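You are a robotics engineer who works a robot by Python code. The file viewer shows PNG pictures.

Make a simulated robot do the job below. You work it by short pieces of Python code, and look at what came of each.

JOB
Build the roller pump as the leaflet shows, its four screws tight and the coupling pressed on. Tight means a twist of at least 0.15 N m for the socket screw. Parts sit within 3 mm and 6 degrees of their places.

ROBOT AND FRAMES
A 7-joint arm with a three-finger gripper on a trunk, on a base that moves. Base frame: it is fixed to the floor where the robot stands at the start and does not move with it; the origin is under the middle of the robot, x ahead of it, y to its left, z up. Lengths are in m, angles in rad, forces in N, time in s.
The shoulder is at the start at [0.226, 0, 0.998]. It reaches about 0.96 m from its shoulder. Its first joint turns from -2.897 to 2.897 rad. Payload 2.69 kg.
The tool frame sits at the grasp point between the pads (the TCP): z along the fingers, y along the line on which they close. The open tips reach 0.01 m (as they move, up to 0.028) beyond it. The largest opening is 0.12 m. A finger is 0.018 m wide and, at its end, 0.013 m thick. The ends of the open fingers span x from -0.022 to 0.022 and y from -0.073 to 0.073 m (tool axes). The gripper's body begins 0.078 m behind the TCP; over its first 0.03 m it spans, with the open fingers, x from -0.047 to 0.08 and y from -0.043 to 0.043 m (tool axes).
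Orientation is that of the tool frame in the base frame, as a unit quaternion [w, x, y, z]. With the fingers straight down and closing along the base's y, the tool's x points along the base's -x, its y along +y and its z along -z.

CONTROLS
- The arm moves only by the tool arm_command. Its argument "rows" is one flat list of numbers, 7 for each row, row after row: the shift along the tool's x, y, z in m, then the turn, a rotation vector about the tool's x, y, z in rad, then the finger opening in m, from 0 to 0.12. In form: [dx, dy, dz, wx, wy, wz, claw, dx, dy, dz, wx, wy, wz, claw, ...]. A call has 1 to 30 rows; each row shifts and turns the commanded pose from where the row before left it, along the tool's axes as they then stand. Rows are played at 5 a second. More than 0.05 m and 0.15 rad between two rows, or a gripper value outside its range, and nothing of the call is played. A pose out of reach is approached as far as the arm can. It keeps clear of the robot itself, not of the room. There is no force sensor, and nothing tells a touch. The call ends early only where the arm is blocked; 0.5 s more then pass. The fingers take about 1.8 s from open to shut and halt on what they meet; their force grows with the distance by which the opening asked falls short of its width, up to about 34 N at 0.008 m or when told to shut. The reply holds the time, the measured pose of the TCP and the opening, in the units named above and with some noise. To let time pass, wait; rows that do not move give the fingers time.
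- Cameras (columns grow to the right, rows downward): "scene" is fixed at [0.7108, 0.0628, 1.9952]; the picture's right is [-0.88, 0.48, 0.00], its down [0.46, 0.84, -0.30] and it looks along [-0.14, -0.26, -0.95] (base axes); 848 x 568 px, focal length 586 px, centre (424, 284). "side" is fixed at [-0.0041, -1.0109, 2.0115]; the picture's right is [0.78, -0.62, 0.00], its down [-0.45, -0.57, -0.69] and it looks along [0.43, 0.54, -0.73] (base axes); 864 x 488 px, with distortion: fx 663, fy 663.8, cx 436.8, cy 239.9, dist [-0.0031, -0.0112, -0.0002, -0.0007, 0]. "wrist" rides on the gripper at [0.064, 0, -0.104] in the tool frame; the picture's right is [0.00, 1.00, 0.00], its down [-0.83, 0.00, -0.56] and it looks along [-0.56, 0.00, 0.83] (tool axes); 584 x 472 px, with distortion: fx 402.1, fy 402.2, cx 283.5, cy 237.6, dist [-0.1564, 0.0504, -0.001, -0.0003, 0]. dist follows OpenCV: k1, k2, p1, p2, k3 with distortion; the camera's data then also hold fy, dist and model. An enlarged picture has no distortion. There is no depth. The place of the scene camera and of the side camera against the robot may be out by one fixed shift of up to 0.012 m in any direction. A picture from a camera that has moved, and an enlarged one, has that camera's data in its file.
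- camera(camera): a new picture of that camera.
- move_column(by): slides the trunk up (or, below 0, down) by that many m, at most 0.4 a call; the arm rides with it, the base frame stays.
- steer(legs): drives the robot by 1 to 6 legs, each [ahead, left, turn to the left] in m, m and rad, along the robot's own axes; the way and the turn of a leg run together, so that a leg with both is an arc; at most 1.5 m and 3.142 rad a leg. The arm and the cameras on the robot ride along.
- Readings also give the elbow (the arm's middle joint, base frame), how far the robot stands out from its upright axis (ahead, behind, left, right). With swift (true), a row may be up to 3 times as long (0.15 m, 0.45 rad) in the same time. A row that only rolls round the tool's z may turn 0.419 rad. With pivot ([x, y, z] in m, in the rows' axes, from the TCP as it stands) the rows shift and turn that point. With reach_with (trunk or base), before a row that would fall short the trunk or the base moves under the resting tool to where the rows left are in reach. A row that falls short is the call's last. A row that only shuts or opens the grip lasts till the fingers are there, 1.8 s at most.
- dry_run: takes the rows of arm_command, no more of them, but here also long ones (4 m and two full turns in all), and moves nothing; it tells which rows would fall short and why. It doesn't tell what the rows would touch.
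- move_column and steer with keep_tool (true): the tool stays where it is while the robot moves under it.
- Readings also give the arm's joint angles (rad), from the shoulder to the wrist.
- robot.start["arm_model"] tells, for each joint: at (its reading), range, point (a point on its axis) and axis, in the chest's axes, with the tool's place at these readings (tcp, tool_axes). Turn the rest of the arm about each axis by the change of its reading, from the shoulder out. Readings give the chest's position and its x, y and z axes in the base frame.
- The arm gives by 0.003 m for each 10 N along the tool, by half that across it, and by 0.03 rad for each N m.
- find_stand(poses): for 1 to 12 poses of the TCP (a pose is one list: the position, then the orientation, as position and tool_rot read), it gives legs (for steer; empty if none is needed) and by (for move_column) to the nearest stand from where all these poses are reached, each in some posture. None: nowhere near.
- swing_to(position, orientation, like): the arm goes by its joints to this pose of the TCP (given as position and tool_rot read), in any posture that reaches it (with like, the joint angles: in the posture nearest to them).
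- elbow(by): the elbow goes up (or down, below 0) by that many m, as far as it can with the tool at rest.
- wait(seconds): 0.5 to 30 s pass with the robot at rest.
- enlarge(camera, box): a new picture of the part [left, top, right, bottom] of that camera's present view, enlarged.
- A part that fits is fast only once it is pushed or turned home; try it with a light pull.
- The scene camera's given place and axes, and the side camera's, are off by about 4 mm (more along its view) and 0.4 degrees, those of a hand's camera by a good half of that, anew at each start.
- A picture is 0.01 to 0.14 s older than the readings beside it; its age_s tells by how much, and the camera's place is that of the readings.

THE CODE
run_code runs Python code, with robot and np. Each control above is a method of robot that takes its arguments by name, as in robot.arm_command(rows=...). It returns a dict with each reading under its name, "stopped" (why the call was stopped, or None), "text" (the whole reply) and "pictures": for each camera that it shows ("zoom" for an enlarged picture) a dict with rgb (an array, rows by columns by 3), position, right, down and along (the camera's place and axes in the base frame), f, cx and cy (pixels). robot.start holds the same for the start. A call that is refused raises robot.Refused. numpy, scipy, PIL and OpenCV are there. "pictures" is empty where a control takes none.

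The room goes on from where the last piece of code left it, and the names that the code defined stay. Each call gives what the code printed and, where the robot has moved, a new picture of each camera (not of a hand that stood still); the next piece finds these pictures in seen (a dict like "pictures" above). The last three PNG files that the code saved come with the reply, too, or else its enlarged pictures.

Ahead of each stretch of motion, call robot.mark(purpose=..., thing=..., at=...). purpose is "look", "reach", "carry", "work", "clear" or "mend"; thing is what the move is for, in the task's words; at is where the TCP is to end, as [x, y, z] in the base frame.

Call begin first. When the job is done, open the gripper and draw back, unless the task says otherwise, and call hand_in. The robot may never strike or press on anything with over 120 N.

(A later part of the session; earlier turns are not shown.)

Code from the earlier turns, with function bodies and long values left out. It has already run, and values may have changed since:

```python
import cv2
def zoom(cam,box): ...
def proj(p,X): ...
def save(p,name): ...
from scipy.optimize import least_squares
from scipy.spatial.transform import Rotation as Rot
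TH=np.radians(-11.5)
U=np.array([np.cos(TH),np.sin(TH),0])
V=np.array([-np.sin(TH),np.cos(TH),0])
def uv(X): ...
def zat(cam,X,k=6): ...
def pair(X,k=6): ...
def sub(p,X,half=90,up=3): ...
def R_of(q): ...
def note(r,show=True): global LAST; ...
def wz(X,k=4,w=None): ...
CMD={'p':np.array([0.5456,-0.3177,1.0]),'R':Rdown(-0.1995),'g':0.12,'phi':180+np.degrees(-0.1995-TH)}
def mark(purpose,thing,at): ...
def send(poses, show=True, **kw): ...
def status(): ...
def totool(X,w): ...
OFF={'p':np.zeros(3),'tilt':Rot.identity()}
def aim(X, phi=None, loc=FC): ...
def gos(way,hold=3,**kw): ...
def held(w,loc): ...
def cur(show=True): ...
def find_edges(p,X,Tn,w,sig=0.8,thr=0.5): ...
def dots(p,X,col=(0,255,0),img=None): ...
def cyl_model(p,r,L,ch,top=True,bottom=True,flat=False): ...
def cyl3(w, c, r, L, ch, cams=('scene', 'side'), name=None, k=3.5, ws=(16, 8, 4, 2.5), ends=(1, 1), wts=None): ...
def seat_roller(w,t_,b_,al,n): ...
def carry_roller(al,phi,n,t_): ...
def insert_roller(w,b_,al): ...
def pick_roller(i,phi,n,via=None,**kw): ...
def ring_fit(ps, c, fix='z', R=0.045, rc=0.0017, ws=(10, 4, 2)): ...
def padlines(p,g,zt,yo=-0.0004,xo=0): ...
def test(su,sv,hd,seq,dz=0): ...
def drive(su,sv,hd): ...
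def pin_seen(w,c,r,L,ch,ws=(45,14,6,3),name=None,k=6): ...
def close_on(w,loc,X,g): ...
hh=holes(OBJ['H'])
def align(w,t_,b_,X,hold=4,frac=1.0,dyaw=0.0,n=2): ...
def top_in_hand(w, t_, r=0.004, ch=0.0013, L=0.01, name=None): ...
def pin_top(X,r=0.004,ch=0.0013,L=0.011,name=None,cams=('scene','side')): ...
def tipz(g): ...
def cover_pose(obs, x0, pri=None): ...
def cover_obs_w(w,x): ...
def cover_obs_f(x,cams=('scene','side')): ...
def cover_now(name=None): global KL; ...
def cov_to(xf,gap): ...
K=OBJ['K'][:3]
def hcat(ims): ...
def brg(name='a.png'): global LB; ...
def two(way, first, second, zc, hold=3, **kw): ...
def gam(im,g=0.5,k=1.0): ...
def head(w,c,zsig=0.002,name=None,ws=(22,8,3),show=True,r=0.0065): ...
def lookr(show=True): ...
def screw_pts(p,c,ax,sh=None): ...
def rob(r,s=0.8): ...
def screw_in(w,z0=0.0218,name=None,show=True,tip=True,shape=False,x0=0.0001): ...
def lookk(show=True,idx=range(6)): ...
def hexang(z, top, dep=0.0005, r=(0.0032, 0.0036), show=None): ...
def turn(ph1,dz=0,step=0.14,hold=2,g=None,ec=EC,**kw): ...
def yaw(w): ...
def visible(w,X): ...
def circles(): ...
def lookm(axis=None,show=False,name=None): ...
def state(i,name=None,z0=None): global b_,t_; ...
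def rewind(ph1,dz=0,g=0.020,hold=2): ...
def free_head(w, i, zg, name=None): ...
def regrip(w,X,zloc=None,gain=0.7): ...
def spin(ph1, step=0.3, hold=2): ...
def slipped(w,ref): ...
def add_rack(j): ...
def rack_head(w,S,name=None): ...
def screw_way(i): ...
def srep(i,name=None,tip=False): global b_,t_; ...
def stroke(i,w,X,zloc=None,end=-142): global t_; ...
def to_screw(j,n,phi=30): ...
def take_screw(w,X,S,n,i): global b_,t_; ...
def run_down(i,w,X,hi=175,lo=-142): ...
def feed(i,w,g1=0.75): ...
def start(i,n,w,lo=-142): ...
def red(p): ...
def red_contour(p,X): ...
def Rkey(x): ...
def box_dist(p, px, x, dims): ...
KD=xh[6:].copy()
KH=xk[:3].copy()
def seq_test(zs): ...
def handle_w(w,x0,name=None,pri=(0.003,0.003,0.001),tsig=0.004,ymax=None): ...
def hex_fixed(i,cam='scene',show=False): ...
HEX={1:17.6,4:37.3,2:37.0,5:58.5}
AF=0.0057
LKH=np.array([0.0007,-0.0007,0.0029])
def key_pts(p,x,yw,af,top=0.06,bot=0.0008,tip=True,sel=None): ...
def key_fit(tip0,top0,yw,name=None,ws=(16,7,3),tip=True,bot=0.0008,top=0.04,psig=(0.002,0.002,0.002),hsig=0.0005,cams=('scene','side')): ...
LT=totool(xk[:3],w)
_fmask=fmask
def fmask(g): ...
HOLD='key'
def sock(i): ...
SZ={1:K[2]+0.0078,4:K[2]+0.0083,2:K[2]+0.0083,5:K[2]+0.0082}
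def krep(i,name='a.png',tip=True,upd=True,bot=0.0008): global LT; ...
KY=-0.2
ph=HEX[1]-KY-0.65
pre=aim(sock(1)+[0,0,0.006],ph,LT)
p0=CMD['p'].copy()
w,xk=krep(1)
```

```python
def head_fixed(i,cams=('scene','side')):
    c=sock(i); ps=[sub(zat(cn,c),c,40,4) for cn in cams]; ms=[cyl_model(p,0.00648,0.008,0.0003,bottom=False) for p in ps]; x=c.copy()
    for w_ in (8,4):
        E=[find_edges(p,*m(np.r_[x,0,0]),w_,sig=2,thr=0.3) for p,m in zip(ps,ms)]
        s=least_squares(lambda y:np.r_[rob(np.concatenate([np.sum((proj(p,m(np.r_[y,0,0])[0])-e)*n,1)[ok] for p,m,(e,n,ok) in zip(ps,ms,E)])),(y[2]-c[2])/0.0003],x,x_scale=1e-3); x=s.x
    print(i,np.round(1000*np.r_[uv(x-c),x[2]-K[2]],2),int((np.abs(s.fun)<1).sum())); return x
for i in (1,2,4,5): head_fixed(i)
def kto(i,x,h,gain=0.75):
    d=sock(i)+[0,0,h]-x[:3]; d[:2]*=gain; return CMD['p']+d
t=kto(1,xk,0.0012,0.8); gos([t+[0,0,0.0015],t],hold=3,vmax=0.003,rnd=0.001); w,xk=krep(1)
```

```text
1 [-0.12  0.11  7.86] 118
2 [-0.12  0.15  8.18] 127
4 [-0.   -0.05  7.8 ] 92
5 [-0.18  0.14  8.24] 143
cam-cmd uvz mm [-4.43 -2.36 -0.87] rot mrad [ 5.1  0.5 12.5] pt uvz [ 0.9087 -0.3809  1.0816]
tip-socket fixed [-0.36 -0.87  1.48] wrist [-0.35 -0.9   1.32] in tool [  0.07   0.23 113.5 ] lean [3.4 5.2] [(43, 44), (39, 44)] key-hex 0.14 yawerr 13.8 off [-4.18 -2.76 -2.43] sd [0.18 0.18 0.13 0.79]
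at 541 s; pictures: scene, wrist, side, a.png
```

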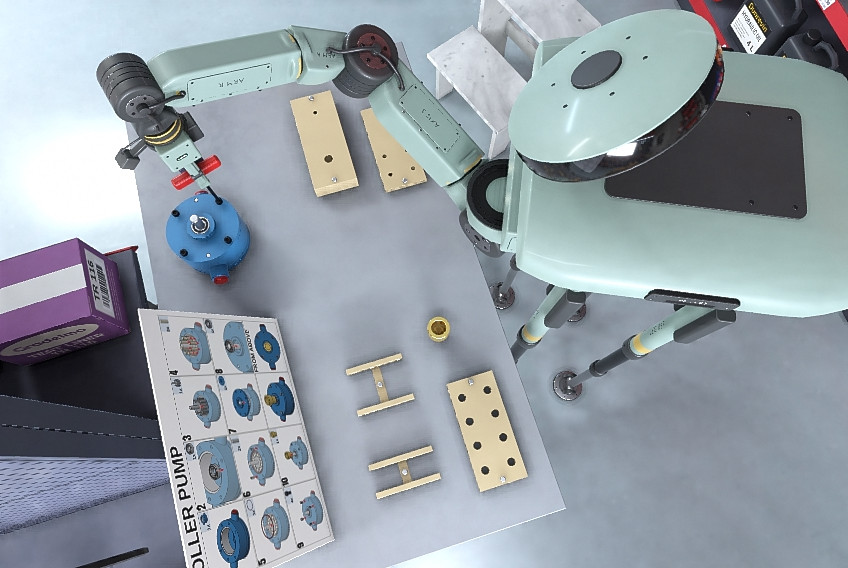

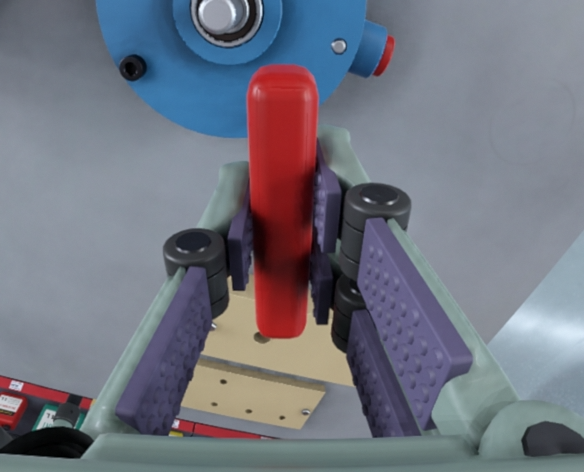

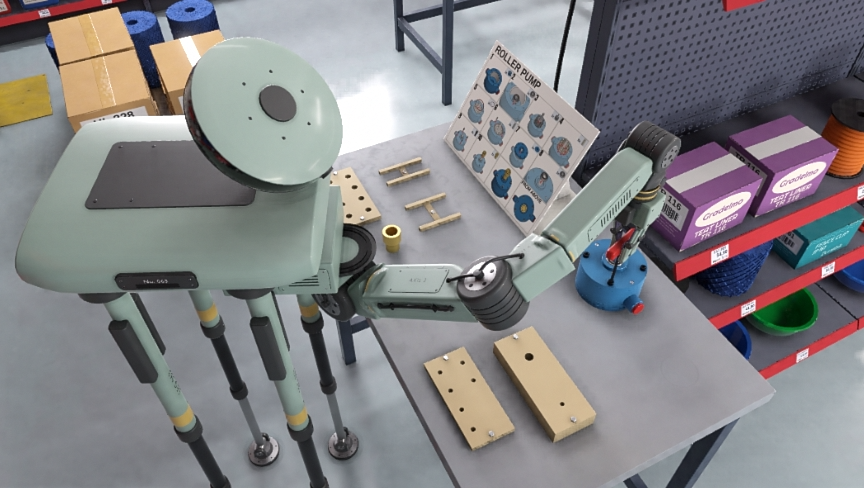

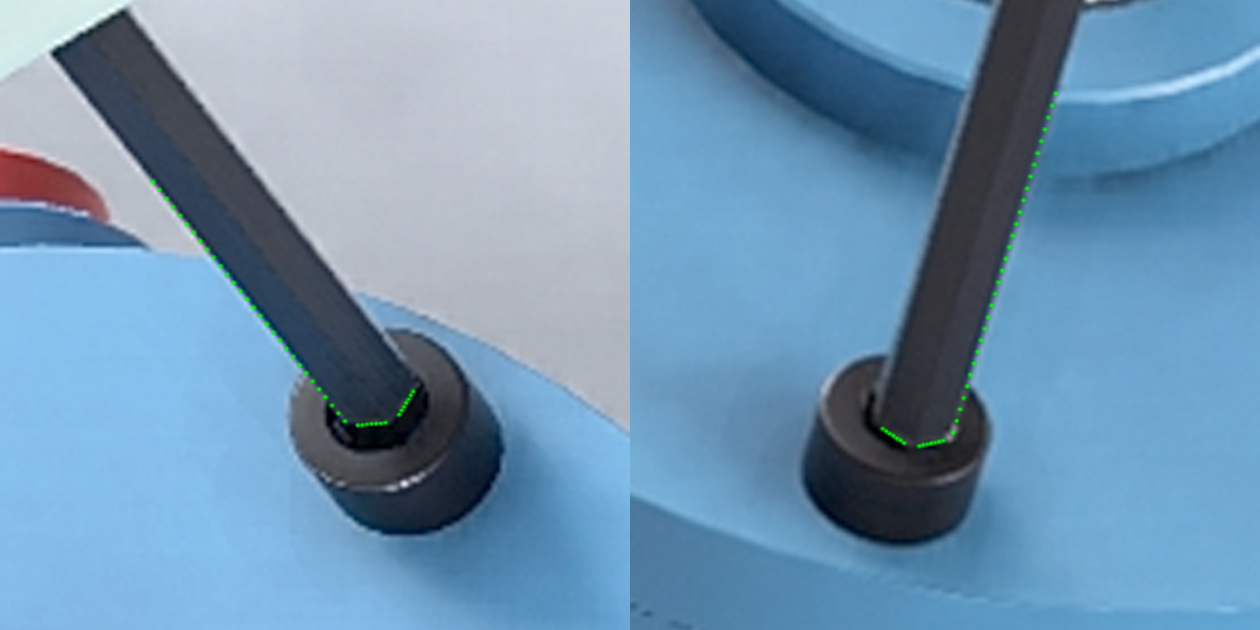

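```python
SO={1:(-0.12,0.11),2:(-0.12,0.12),4:(-0.08,0.05),5:(-0.15,0.12)}
def sock(i): return np.r_[(hh[i]+(SO[i][0]*U+SO[i][1]*V)/1000)[:2],SZ[i]]
def nudge(du,dv,dz,hold=3): send([(CMD['p']+(du*U+dv*V+np.array([0,0,dz]))/1000,CMD['R'],CMD['g'])]*(1+hold),False)
nudge(0.2,0.35,-1.0); w,xk=krep(1)
```

```text
tip-socket fixed [ 0.07  0.08 -0.6 ] wrist [0.1  0.08 1.37] in tool [  0.04   0.23 115.47] lean [4.2 5.7] [(38, 44), (41, 44)] key-hex 0.16 yawerr 14.2 off [-4.02 -1.94 -1.54] sd [0.18 0.18 0.13 0.78]
at 542 s; pictures: scene, wrist, side, a.png
```

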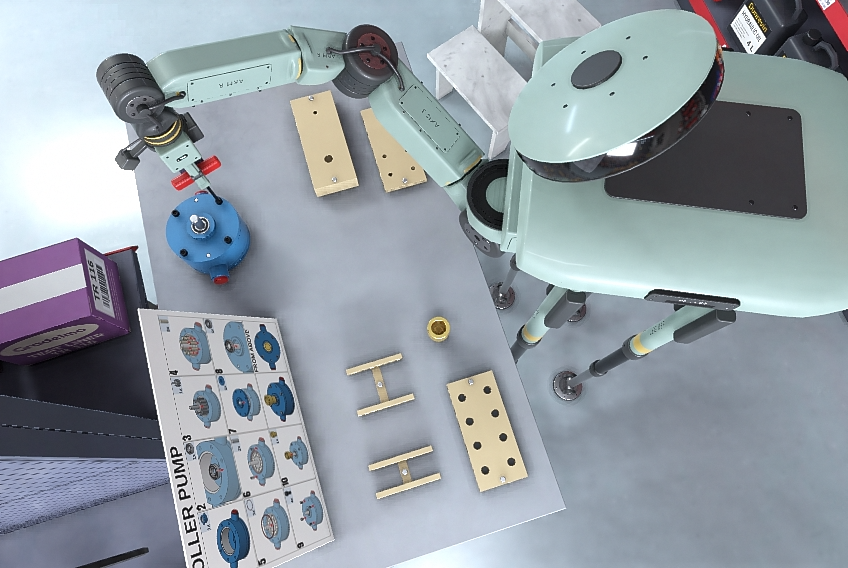

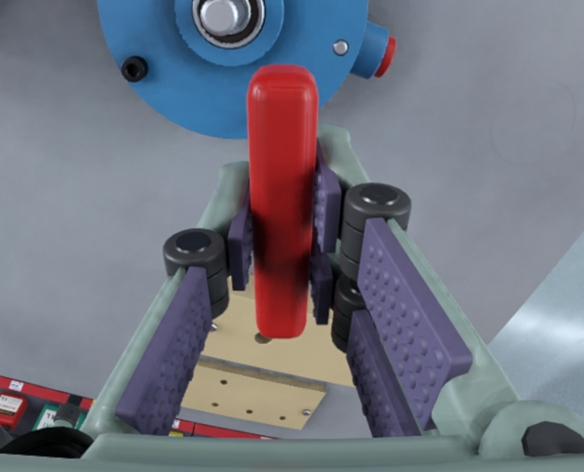

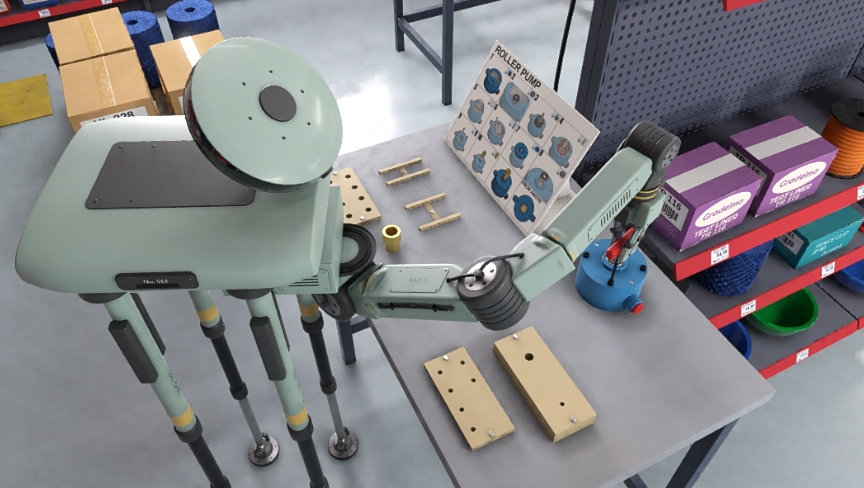

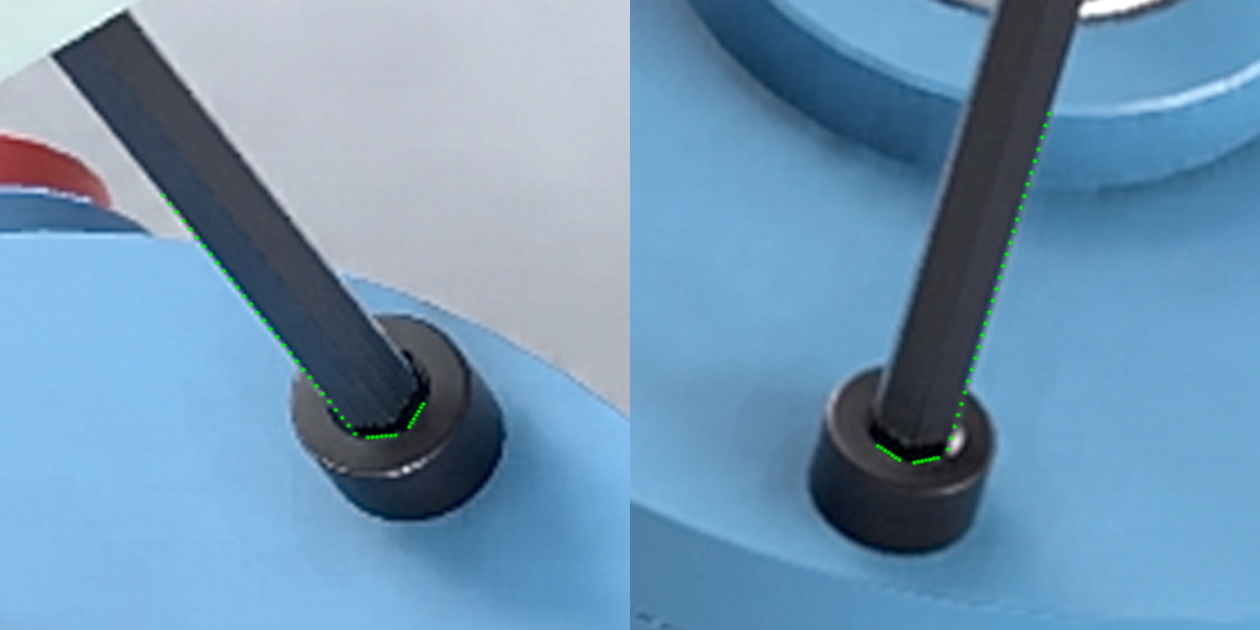

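```python
LT=np.array([0.00006,0.00024,0.11355])
gos([CMD['p']-[0,0,0.005]],hold=2,vmax=0.0015); w,xk=krep(1,tip=False,bot=0.007); status()
```

```text
cam-cmd uvz mm [-3.08 -0.99 -1.25] rot mrad [ 4.9  0.8 12.5] pt uvz [ 0.9103 -0.3792  1.0753]
tip-socket fixed [ 0.08 -0.17 -3.78] wrist [ 0.14 -0.22 -3.78] in tool [  0.03   0.17 113.55] lean [3.7 3.7] [(28, 30), (27, 30)] key-hex 0.12 yawerr 13.4 off [-3.96 -2.41 -1.65] sd [0.17 0.16 0.12 0.77]
t 543.2 uvz [ 0.9102 -0.3798  1.0768] err uvz mm [-3.2 -1.5  0.3] rot mrad [ 8.7 -1.9  7.4] g 0.0177 elbow [ 0.578 -0.435  1.172] q [0.693, 2.053, -1.323, 1.26, -1.154, 1.922, -0.04] trunk 0.037 None
at 543 s; pictures: scene, wrist, side, a.png
```

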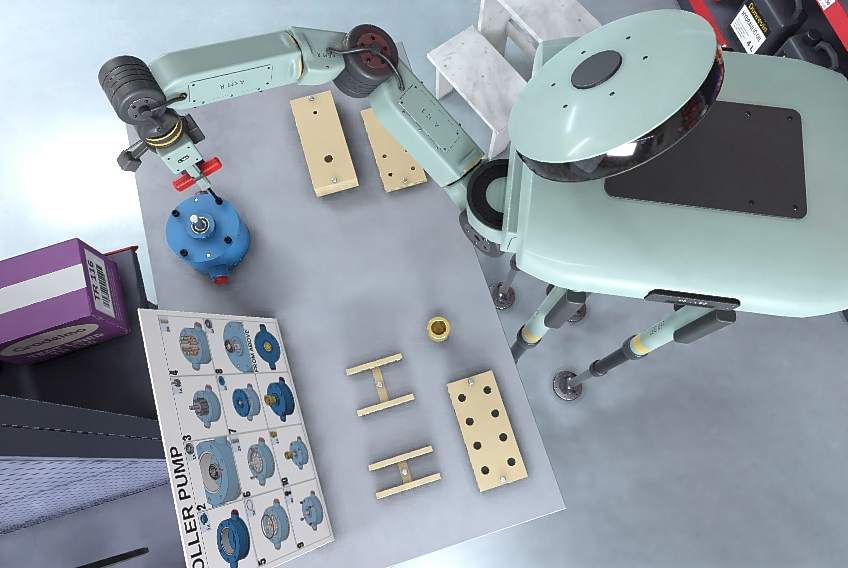

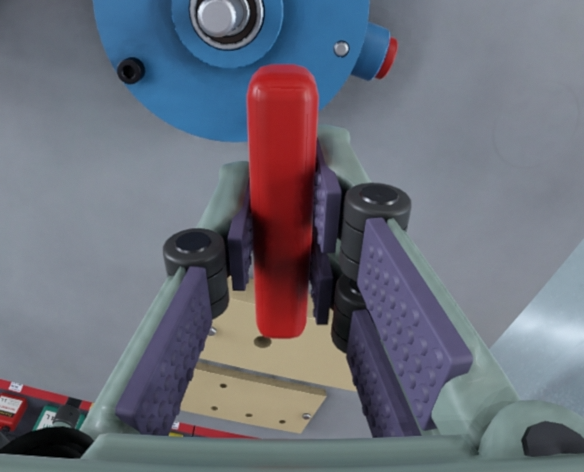

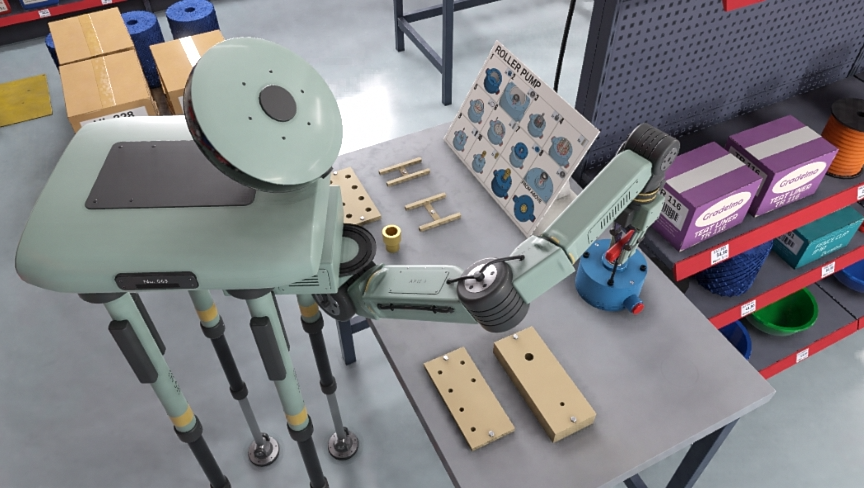

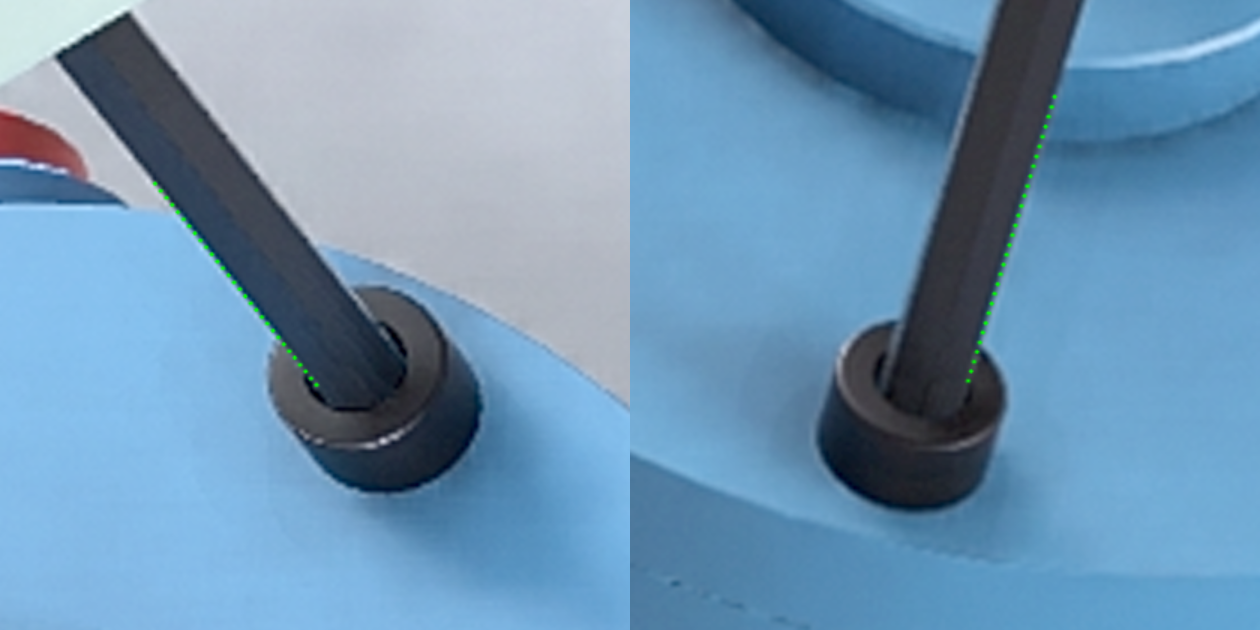

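```python
def red(p):
    im=p['rgb'].astype(np.float32); return 250*(im[...,0]-np.maximum(im[...,1],im[...,2]))/(im.sum(2)+12)
def handle_in(w):
    x0=np.r_[held(w,LKH),np.radians(yaw(w)),0,0]; z=wz(x0[:3],1.5,w); c=red_contour(z,x0[:3]); h,wd=z['rgb'].shape[:2]; c=c[(c[:,0]>2)&(c[:,0]<wd-3)&(c[:,1]>2)&(c[:,1]<h-3)]
    s=least_squares(lambda x:np.r_[rob(box_dist(z,c,x,KD)/0.00015,1.0)*0.5,(x[:3]-x0[:3])/0.002,(x[4:6]-x0[4:6])/0.004],x0,x_scale=1e-3); x=s.x
    handle_in.im=z['rgb']; return totool(x[:3],w),(np.degrees(x[3])-yaw(w)+180)%360-180
KLOG=[]
def kstate(i):
    w0=cur(False); y0=yaw(w0); w=lookm(); l,ky=handle_in(w); d=held(w,LT)-sock(i); f=lambda y:np.radians((y-CMD['phi']+180)%360-180)*1000
    KLOG.append((i,CMD['phi'],f(yaw(w)),f(y0),ky,LAST['grip_width']))
    print('phi',round(CMD['phi'],1),'yawerr reg',round(f(yaw(w)),1),'raw',round(f(y0),1),'handle-hand deg',round(ky,2),'key yaw',round(yaw(w)+ky,1),'in hand',np.round(1000*l,2),'tip',np.round(1000*np.r_[uv(d),d[2]],2),'offz',round(1000*OFF['p'][2],2),'g',LAST['grip_width'],'j7',LAST['joint angles'][6],'sd',round(1000*lookm.sd[5],1))
    return w
def kturn(ph,dz=0,step=0.1,hold=2): turn(ph,dz=dz,step=step,hold=hold,ec=np.array([0.0,0.0004,0]))
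w=kstate(1); mark('work','screw 1',CMD['p']-[0,0,0.001])
kturn(CMD['phi']-3,dz=-0.0012); w=kstate(1)
for k in range(4):
    kturn(CMD['phi']-4); w=kstate(1)
    if KLOG[-1][2]>23 or KLOG[-1][4]>1.5: break
save(hcat([gam(sub(p,sock(1),50,5)['rgb'],0.6,1.4) for p in pair(sock(1))]),'a.png')
```

```text
phi 17.2 yawerr reg 13.4 raw 12.5 handle-hand deg -0.23 key yaw 17.7 in hand [-0.9  -0.59  4.52] tip [ 0.14 -0.21 -3.77] offz -1.63 g 0.0177 j7 -0.04 sd 0.8
phi 14.2 yawerr reg 14.6 raw 14.0 handle-hand deg -0.21 key yaw 14.8 in hand [-0.8  -0.59  4.53] tip [-0.03 -0.31 -4.87] offz -1.53 g 0.0177 j7 0.012 sd 0.8
phi 10.2 yawerr reg 12.8 raw 11.8 handle-hand deg -0.22 key yaw 10.7 in hand [-0.91 -0.58  4.56] tip [ 0.06 -0.14 -4.7 ] offz -1.37 g 0.0177 j7 0.08 sd 0.4
phi 6.2 yawerr reg 16.2 raw 16.2 handle-hand deg -0.17 key yaw 6.9 in hand [-0.85 -0.53  4.56] tip [ 0.03 -0.18 -4.57] offz -1.23 g 0.0177 j7 0.143 sd 0.3
phi 2.2 yawerr reg 15.8 raw 14.6 handle-hand deg -0.18 key yaw 2.9 in hand [-1.18 -0.55  4.74] tip [ 0.01 -0.24 -4.57] offz -1.23 g 0.0177 j7 0.213 sd 0.3
phi -1.8 yawerr reg 15.9 raw 14.7 handle-hand deg -0.14 key yaw -1.1 in hand [-1.12 -0.53  4.9 ] tip [ 0.01 -0.24 -4.49] offz -1.16 g 0.0177 j7 0.281 sd 0.3
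at 547 s; pictures: scene, wrist, side, a.png
```

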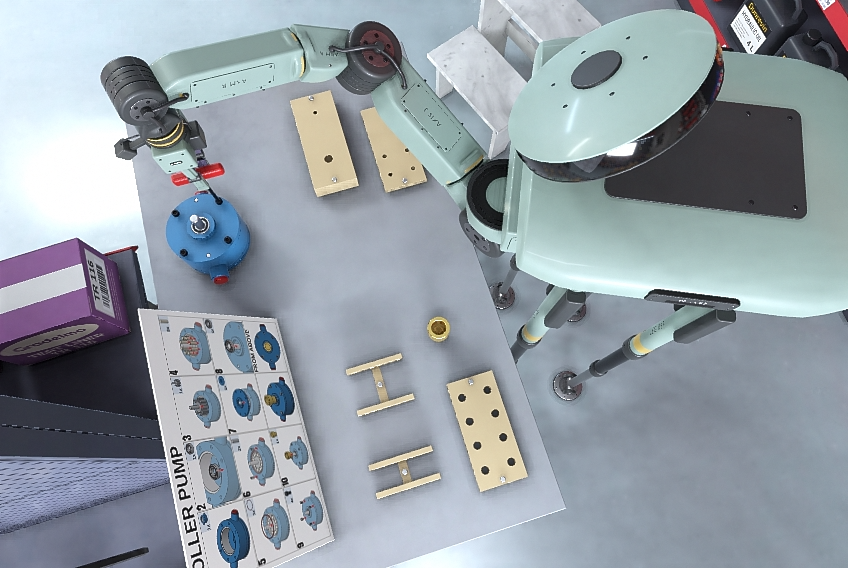

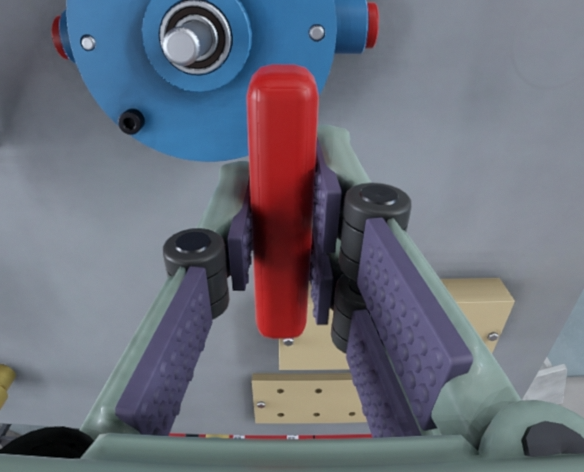

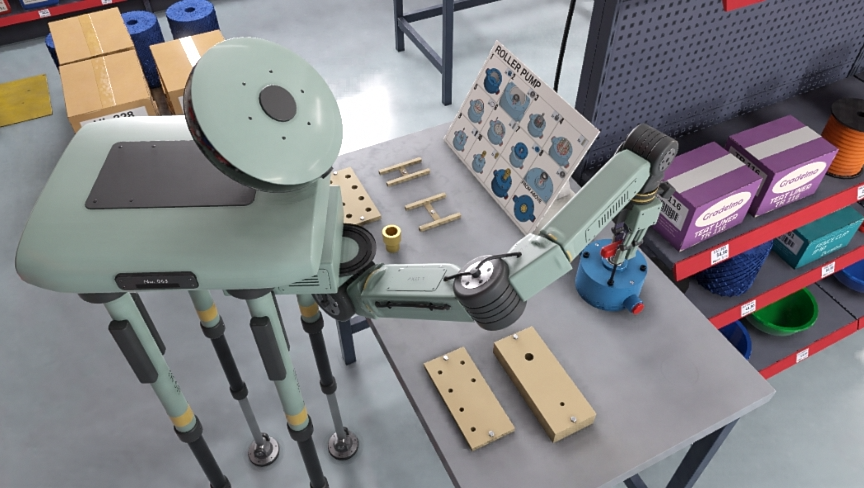

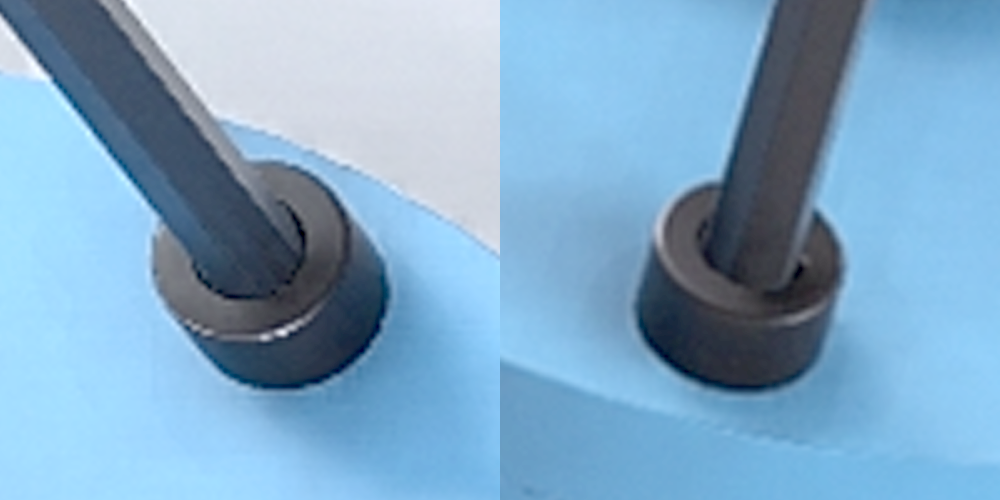

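```python
for k in range(6):
    kturn(CMD['phi']-7); w=kstate(1)
    if KLOG[-1][2]>26 or KLOG[-1][4]>1.2: break
save(hcat([gam(sub(p,sock(1),50,5)['rgb'],0.6,1.4) for p in pair(sock(1))]),'a.png')
```

```text
phi -8.8 yawerr reg 14.4 raw 11.4 handle-hand deg -0.09 key yaw -8.1 in hand [-0.72 -0.48  4.54] tip [-0.06 -0.27 -4.53] offz -1.2 g 0.0177 j7 0.398 sd 0.3
phi -15.8 yawerr reg 18.2 raw 17.3 handle-hand deg -0.6 key yaw -15.4 in hand [-1.34 -0.59  4.92] tip [-0.19 -0.4  -4.44] offz -1.11 g 0.0177 j7 0.51 sd 0.3
phi -22.8 yawerr reg 22.1 raw 20.2 handle-hand deg -0.6 key yaw -22.2 in hand [-0.79 -0.89  4.46] tip [-0.25 -0.41 -4.44] offz -1.11 g 0.0177 j7 0.625 sd 0.3
phi -29.8 yawerr reg 21.6 raw 21.0 handle-hand deg -0.73 key yaw -29.3 in hand [-1.09 -0.8   4.89] tip [-0.31 -0.37 -4.38] offz -1.05 g 0.0177 j7 0.74 sd 0.3
phi -36.8 yawerr reg 18.7 raw 18.6 handle-hand deg -0.62 key yaw -36.4 in hand [-1.18 -0.85  4.83] tip [-0.38 -0.4  -4.44] offz -1.1 g 0.0177 j7 0.88 sd 0.3
phi -43.8 yawerr reg 21.7 raw 20.5 handle-hand deg -0.55 key yaw -43.2 in hand [-1.41 -0.81  4.99] tip [-0.44 -0.37 -4.24] offz -0.91 g 0.0177 j7 0.993 sd 0.3
at 552 s; pictures: scene, wrist, side, a.png
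```

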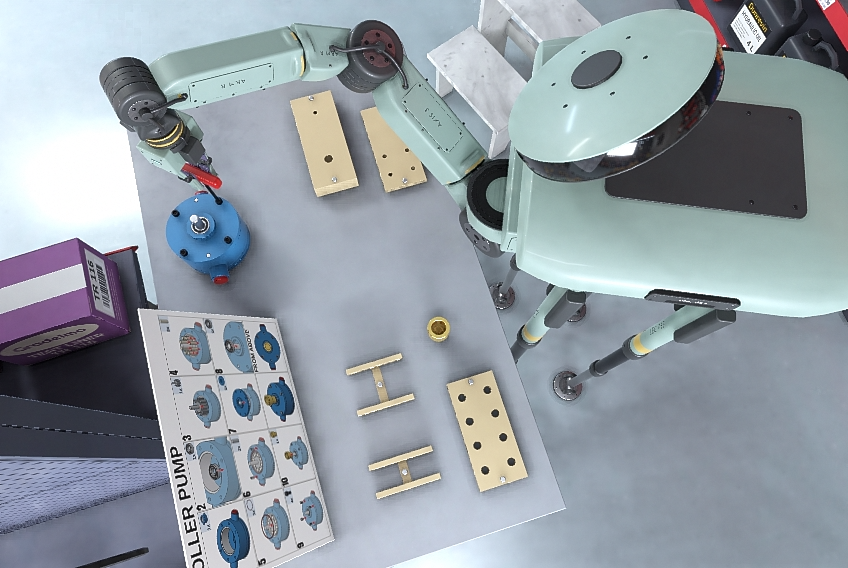

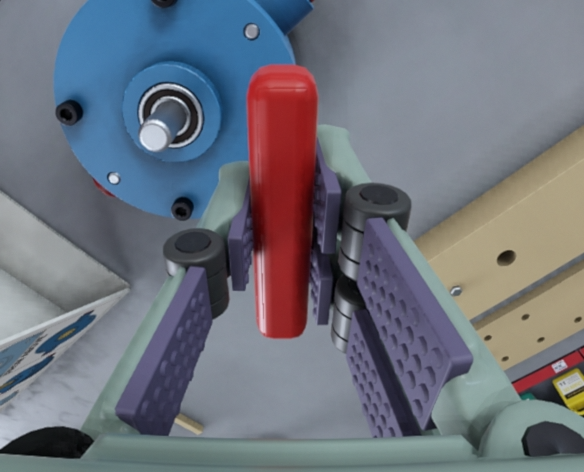

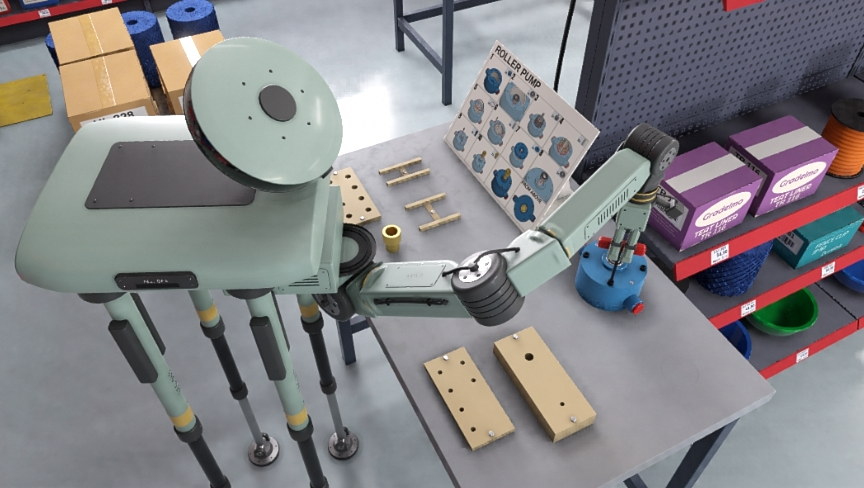

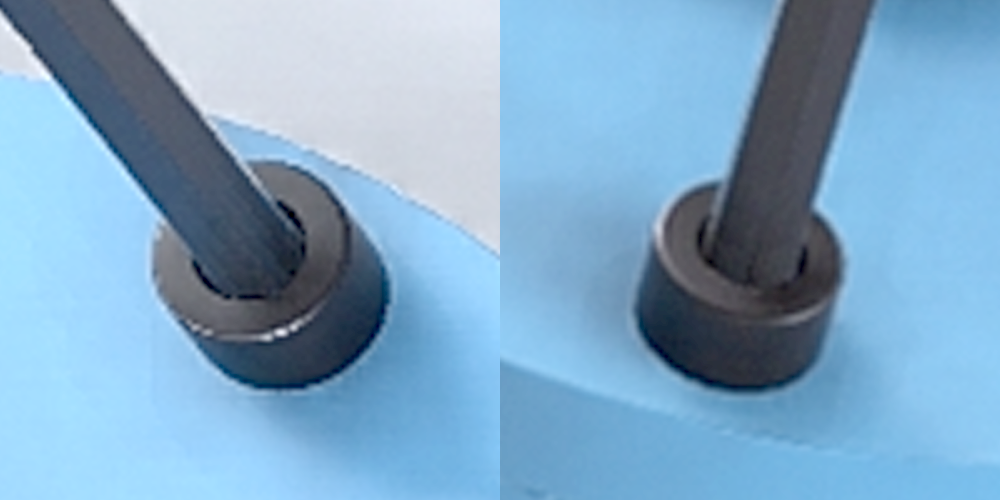

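```python
def twist():
    # lateral place of the handle's two ends in the hand camera (px of the full picture)
    out=[]
    for box,rows in (([235,85,332,163],(60,400)),([235,275,332,353],(60,300))):
        z=zoom('wrist',box); im=z['rgb'].astype(np.float32); r=(im[...,0]-np.maximum(im[...,1],im[...,2]))/(im.sum(2)+12); r=cv2.GaussianBlur(r,(0,0),1.5); k=z['rgb'].shape[1]/(box[2]-box[0]); L=[];R_=[]
        for y in range(*rows,4):
            g=np.gradient(r[y]); a_,b2=np.argmax(g[:290]),290+np.argmin(g[290:]); f=lambda j,s:np.sum(np.arange(j-4,j+5)*np.maximum(s*g[j-4:j+5],0))/np.sum(np.maximum(s*g[j-4:j+5],0))
            try: L.append(f(a_,1)); R_.append(f(b2,-1))
            except Exception: pass
        out+=[np.mean(L)/k,np.mean(R_)/k]
    return np.round(out,2)
print(twist())
a_=[zat(c,sock(1),6) for c in ('scene','side')]
def stack(cam,X,n=6,half=30,up=10):
    return np.mean([sub(zat(cam,X,6),X,half,up)['rgb'].astype(np.float32) for _ in range(n)],0)
save(hcat([gam(stack(c,sock(1)),0.55,2.2) for c in ('scene','side')]),'a.png')
```

```text
[12.97 81.6  20.88 71.98]
at 552 s; pictures: a.png
```

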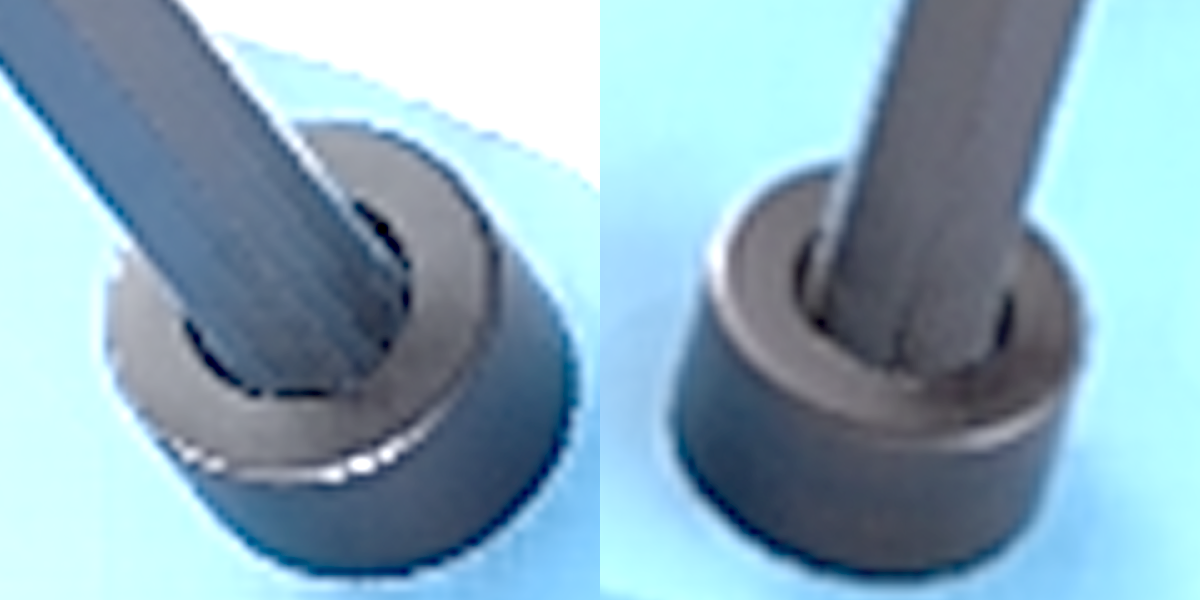

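```python
for k in range(4):
    kturn(CMD['phi']-7); w=kstate(1); print('     twist',twist(),'tool_rot err',np.round(1000*(R_of(LAST['tool_rot'])*CMD['R'].inv()).as_rotvec()[2],1))
    if KLOG[-1][2]>30 or KLOG[-1][4]>1.2: break
save(hcat([gam(stack(c,sock(1),3),0.55,2.2) for c in ('scene','side')]),'a.png')
```

```text
phi -50.8 yawerr reg 18.6 raw 16.2 handle-hand deg -0.12 key yaw -49.9 in hand [-0.41 -0.64  6.75] tip [-0.48 -0.31 -4.26] offz -0.92 g 0.0177 j7 1.114 sd 0.3
     twist [12.92 81.19 20.95 72.  ] tool_rot err 13.2
phi -57.8 yawerr reg 19.1 raw 17.6 handle-hand deg 0.08 key yaw -56.7 in hand [-0.59 -0.63  6.97] tip [-0.48  0.05 -4.42] offz -1.08 g 0.0177 j7 1.229 sd 0.4
     twist [12.63 80.64 21.09 72.02] tool_rot err 12.2
phi -64.8 yawerr reg 19.7 raw 17.7 handle-hand deg 0.09 key yaw -63.6 in hand [-0.5  -0.66  7.15] tip [-0.52  0.09 -4.53] offz -1.2 g 0.0177 j7 1.368 sd 0.8
     twist [12.56 79.98 21.2  72.07] tool_rot err 15.6
phi -71.8 yawerr reg 20.2 raw 17.5 handle-hand deg 0.12 key yaw -70.6 in hand [-1.1  -0.73  7.26] tip [-0.47  0.23 -4.32] offz -0.98 g 0.0177 j7 1.485 sd 0.8
     twist [12.33 79.75 21.26 72.  ] tool_rot err 12.7
at 556 s; pictures: scene, wrist, side, a.png
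```

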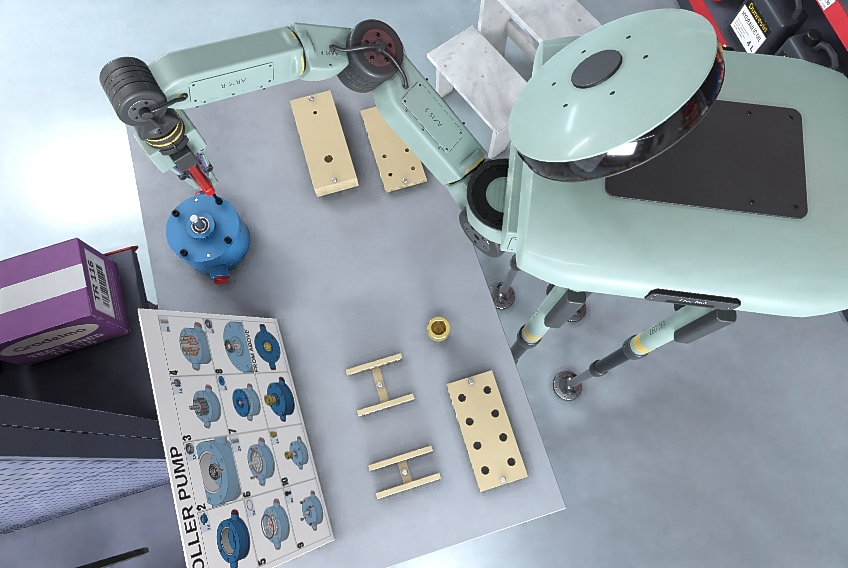

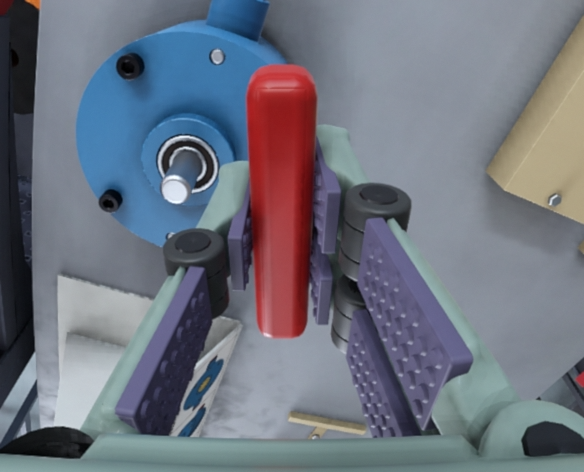

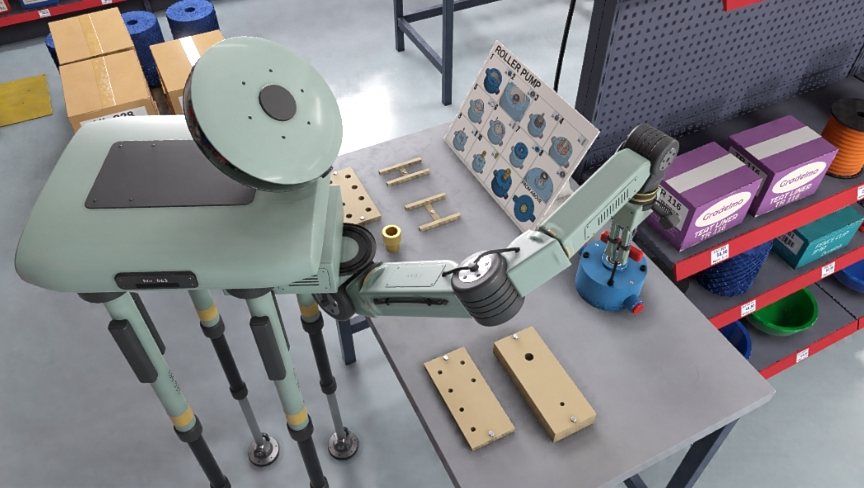

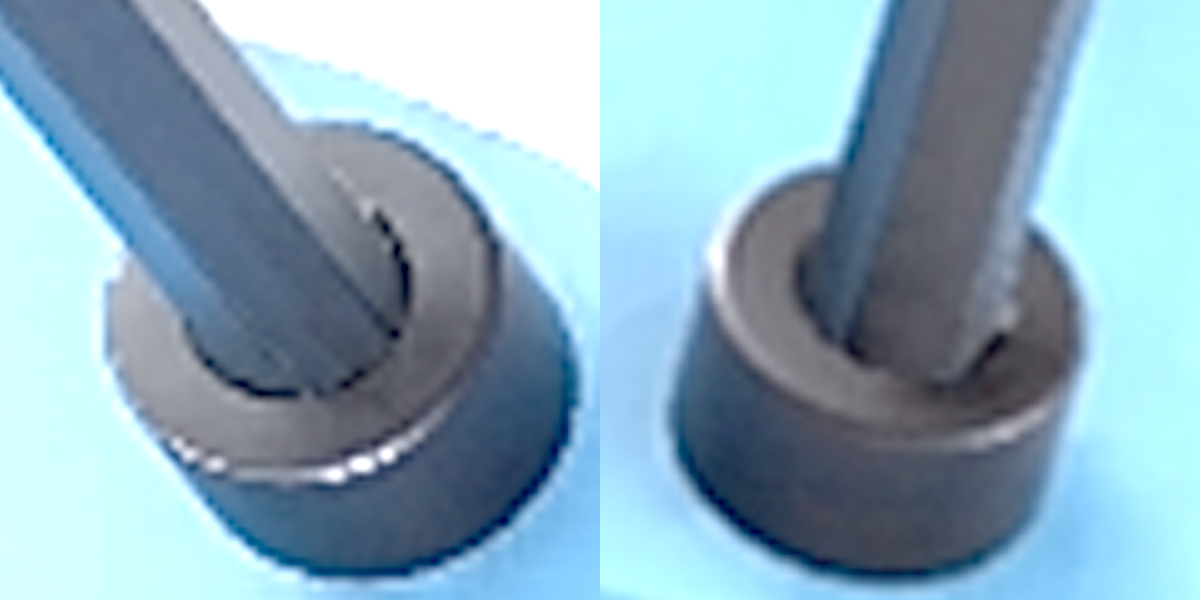

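```python
for k in range(3):
    kturn(CMD['phi']-10); w=kstate(1); print('     twist',twist(),'tool_rot err',np.round(1000*(R_of(LAST['tool_rot'])*CMD['R'].inv()).as_rotvec()[2],1))
    if KLOG[-1][3]>25: break
status(); save(hcat([gam(stack(c,sock(1),3),0.55,2.2) for c in ('scene','side')]),'a.png')
```

```text
phi -81.8 yawerr reg 18.7 raw 16.5 handle-hand deg 0.14 key yaw -80.6 in hand [-1.18 -0.75  7.25] tip [-0.43  0.41 -4.74] offz -1.4 g 0.0177 j7 1.651 sd 0.9
     twist [12.19 79.53 21.35 72.25] tool_rot err 13.2
phi -91.8 yawerr reg 17.5 raw 13.3 handle-hand deg 0.27 key yaw -90.6 in hand [-1.24 -0.73  7.13] tip [-0.53  0.44 -4.42] offz -1.08 g 0.0181 j7 1.848 sd 1.0
     twist [12.02 79.67 21.51 72.44] tool_rot err 10.4
phi -101.8 yawerr reg 18.1 raw 15.2 handle-hand deg 0.4 key yaw -100.4 in hand [-1.44 -0.72  6.83] tip [-0.64  0.42 -3.91] offz -0.58 g 0.0181 j7 2.012 sd 1.1
     twist [11.78 80.07 21.68 72.69] tool_rot err 13.3
t 558.8 uvz [ 0.9099 -0.3802  1.0755] err uvz mm [-4.  -1.5  0.2] rot mrad [-1.4  1.4 13.3] g 0.0181 elbow [ 0.574 -0.429  1.19 ] q [0.707, 2.107, -1.396, 1.269, -1.091, 1.871, 2.012] trunk 0.037 None
at 559 s; pictures: scene, wrist, side, a.png
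```

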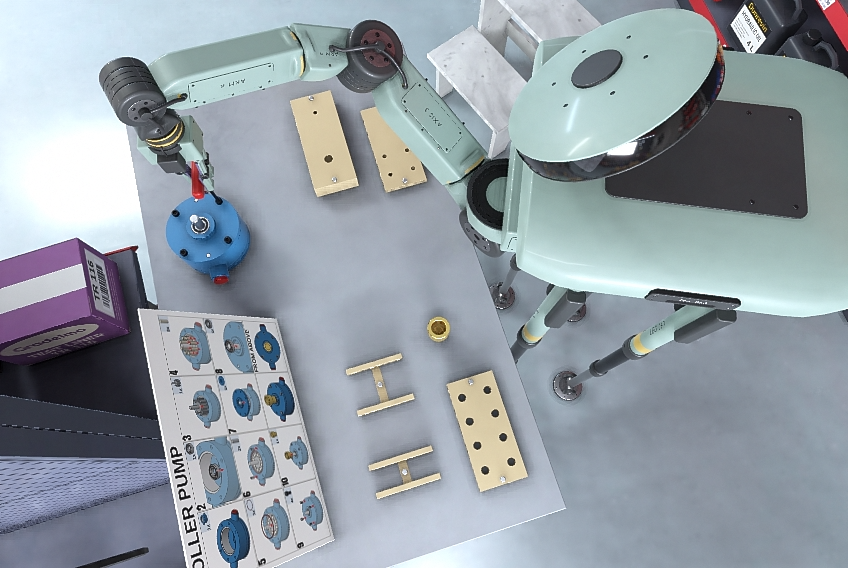

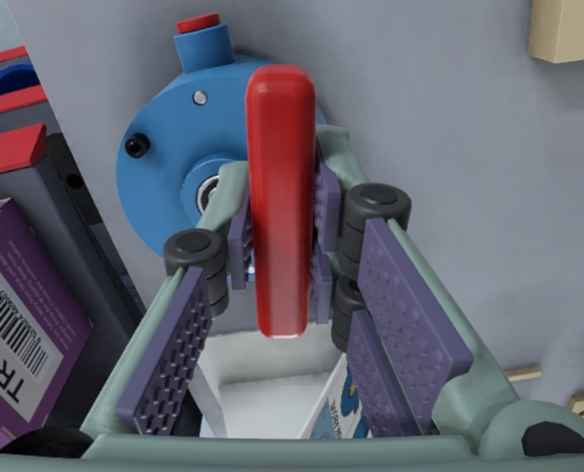

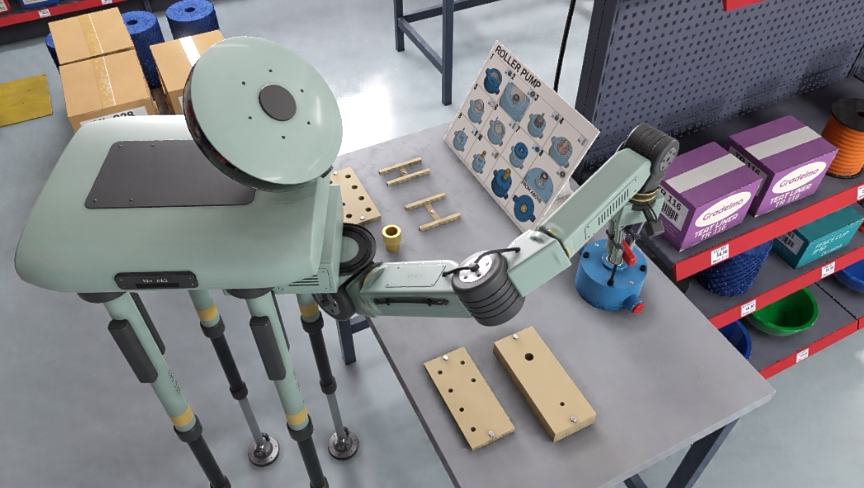

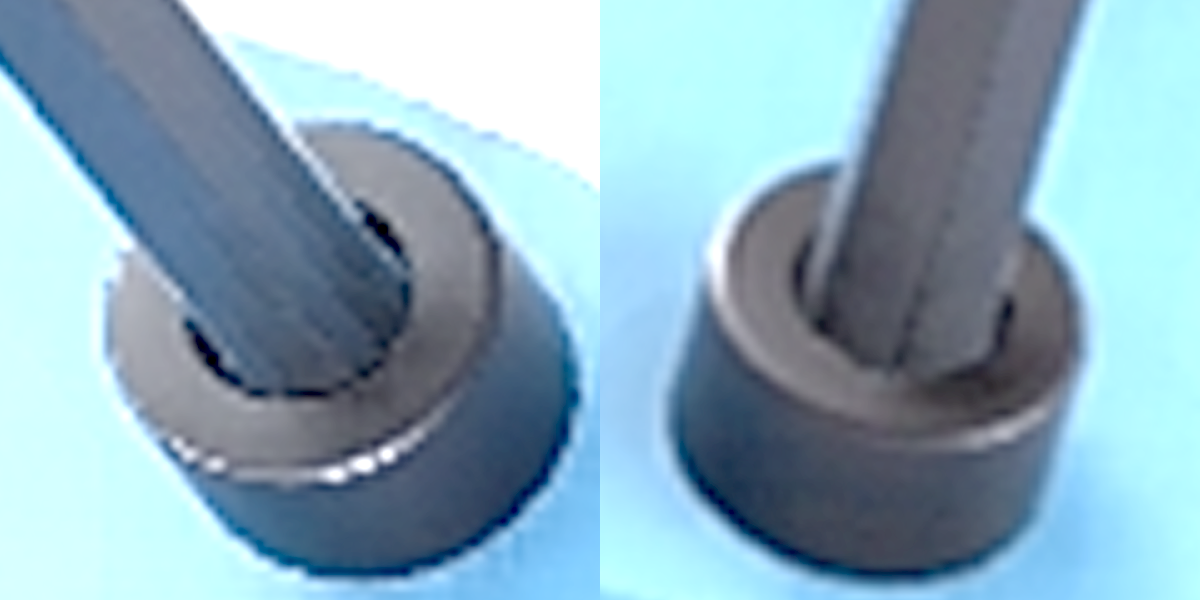

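```python
print('before',twist())
kturn(CMD['phi']+4); w=kstate(1); print('     twist',twist(),'tool_rot err',np.round(1000*(R_of(LAST['tool_rot'])*CMD['R'].inv()).as_rotvec()[2],1))
mark('clear','screw 1',CMD['p']+[0,0,0.014])
gos([CMD['p']+[0,0,0.016]],hold=2,vmax=0.004); w=kstate(1); print('     twist',twist(),'tool_rot err',np.round(1000*(R_of(LAST['tool_rot'])*CMD['R'].inv()).as_rotvec()[2],1))
print(hex_fixed(1),hex_fixed(1,'side')); head_fixed(1)
save(hcat([gam(stack(c,sock(1),3),0.55,2.2) for c in ('scene','side')]),'a.png')
```

```text
before [11.78 80.08 21.68 72.69]
phi -97.8 yawerr reg 8.0 raw 5.8 handle-hand deg -0.01 key yaw -97.4 in hand [-1.44 -0.7   6.9 ] tip [-0.72  0.32 -3.81] offz -0.47 g 0.0176 j7 1.953 sd 1.1
     twist [12.76 80.83 21.17 72.2 ] tool_rot err 2.3
cam-cmd uvz mm [-5.18 -1.6  -1.35] rot mrad [-0.5  0.7  8. ] pt uvz [ 0.9087 -0.3803  1.09  ]
phi -97.8 yawerr reg 10.1 raw 8.0 handle-hand deg -0.05 key yaw -97.3 in hand [-1.51 -0.69  6.82] tip [-0.4   0.83 10.92] offz -1.74 g 0.0176 j7 1.936 sd 1.1
     twist [12.85 80.85 21.09 72.12] tool_rot err 3.9
(np.float64(27.7), np.float64(0.52)) (np.float64(27.9), np.float64(0.63))
1 [-0.02  0.01  7.9 ] 133
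at 562 s; pictures: scene, wrist, side, a.png
```

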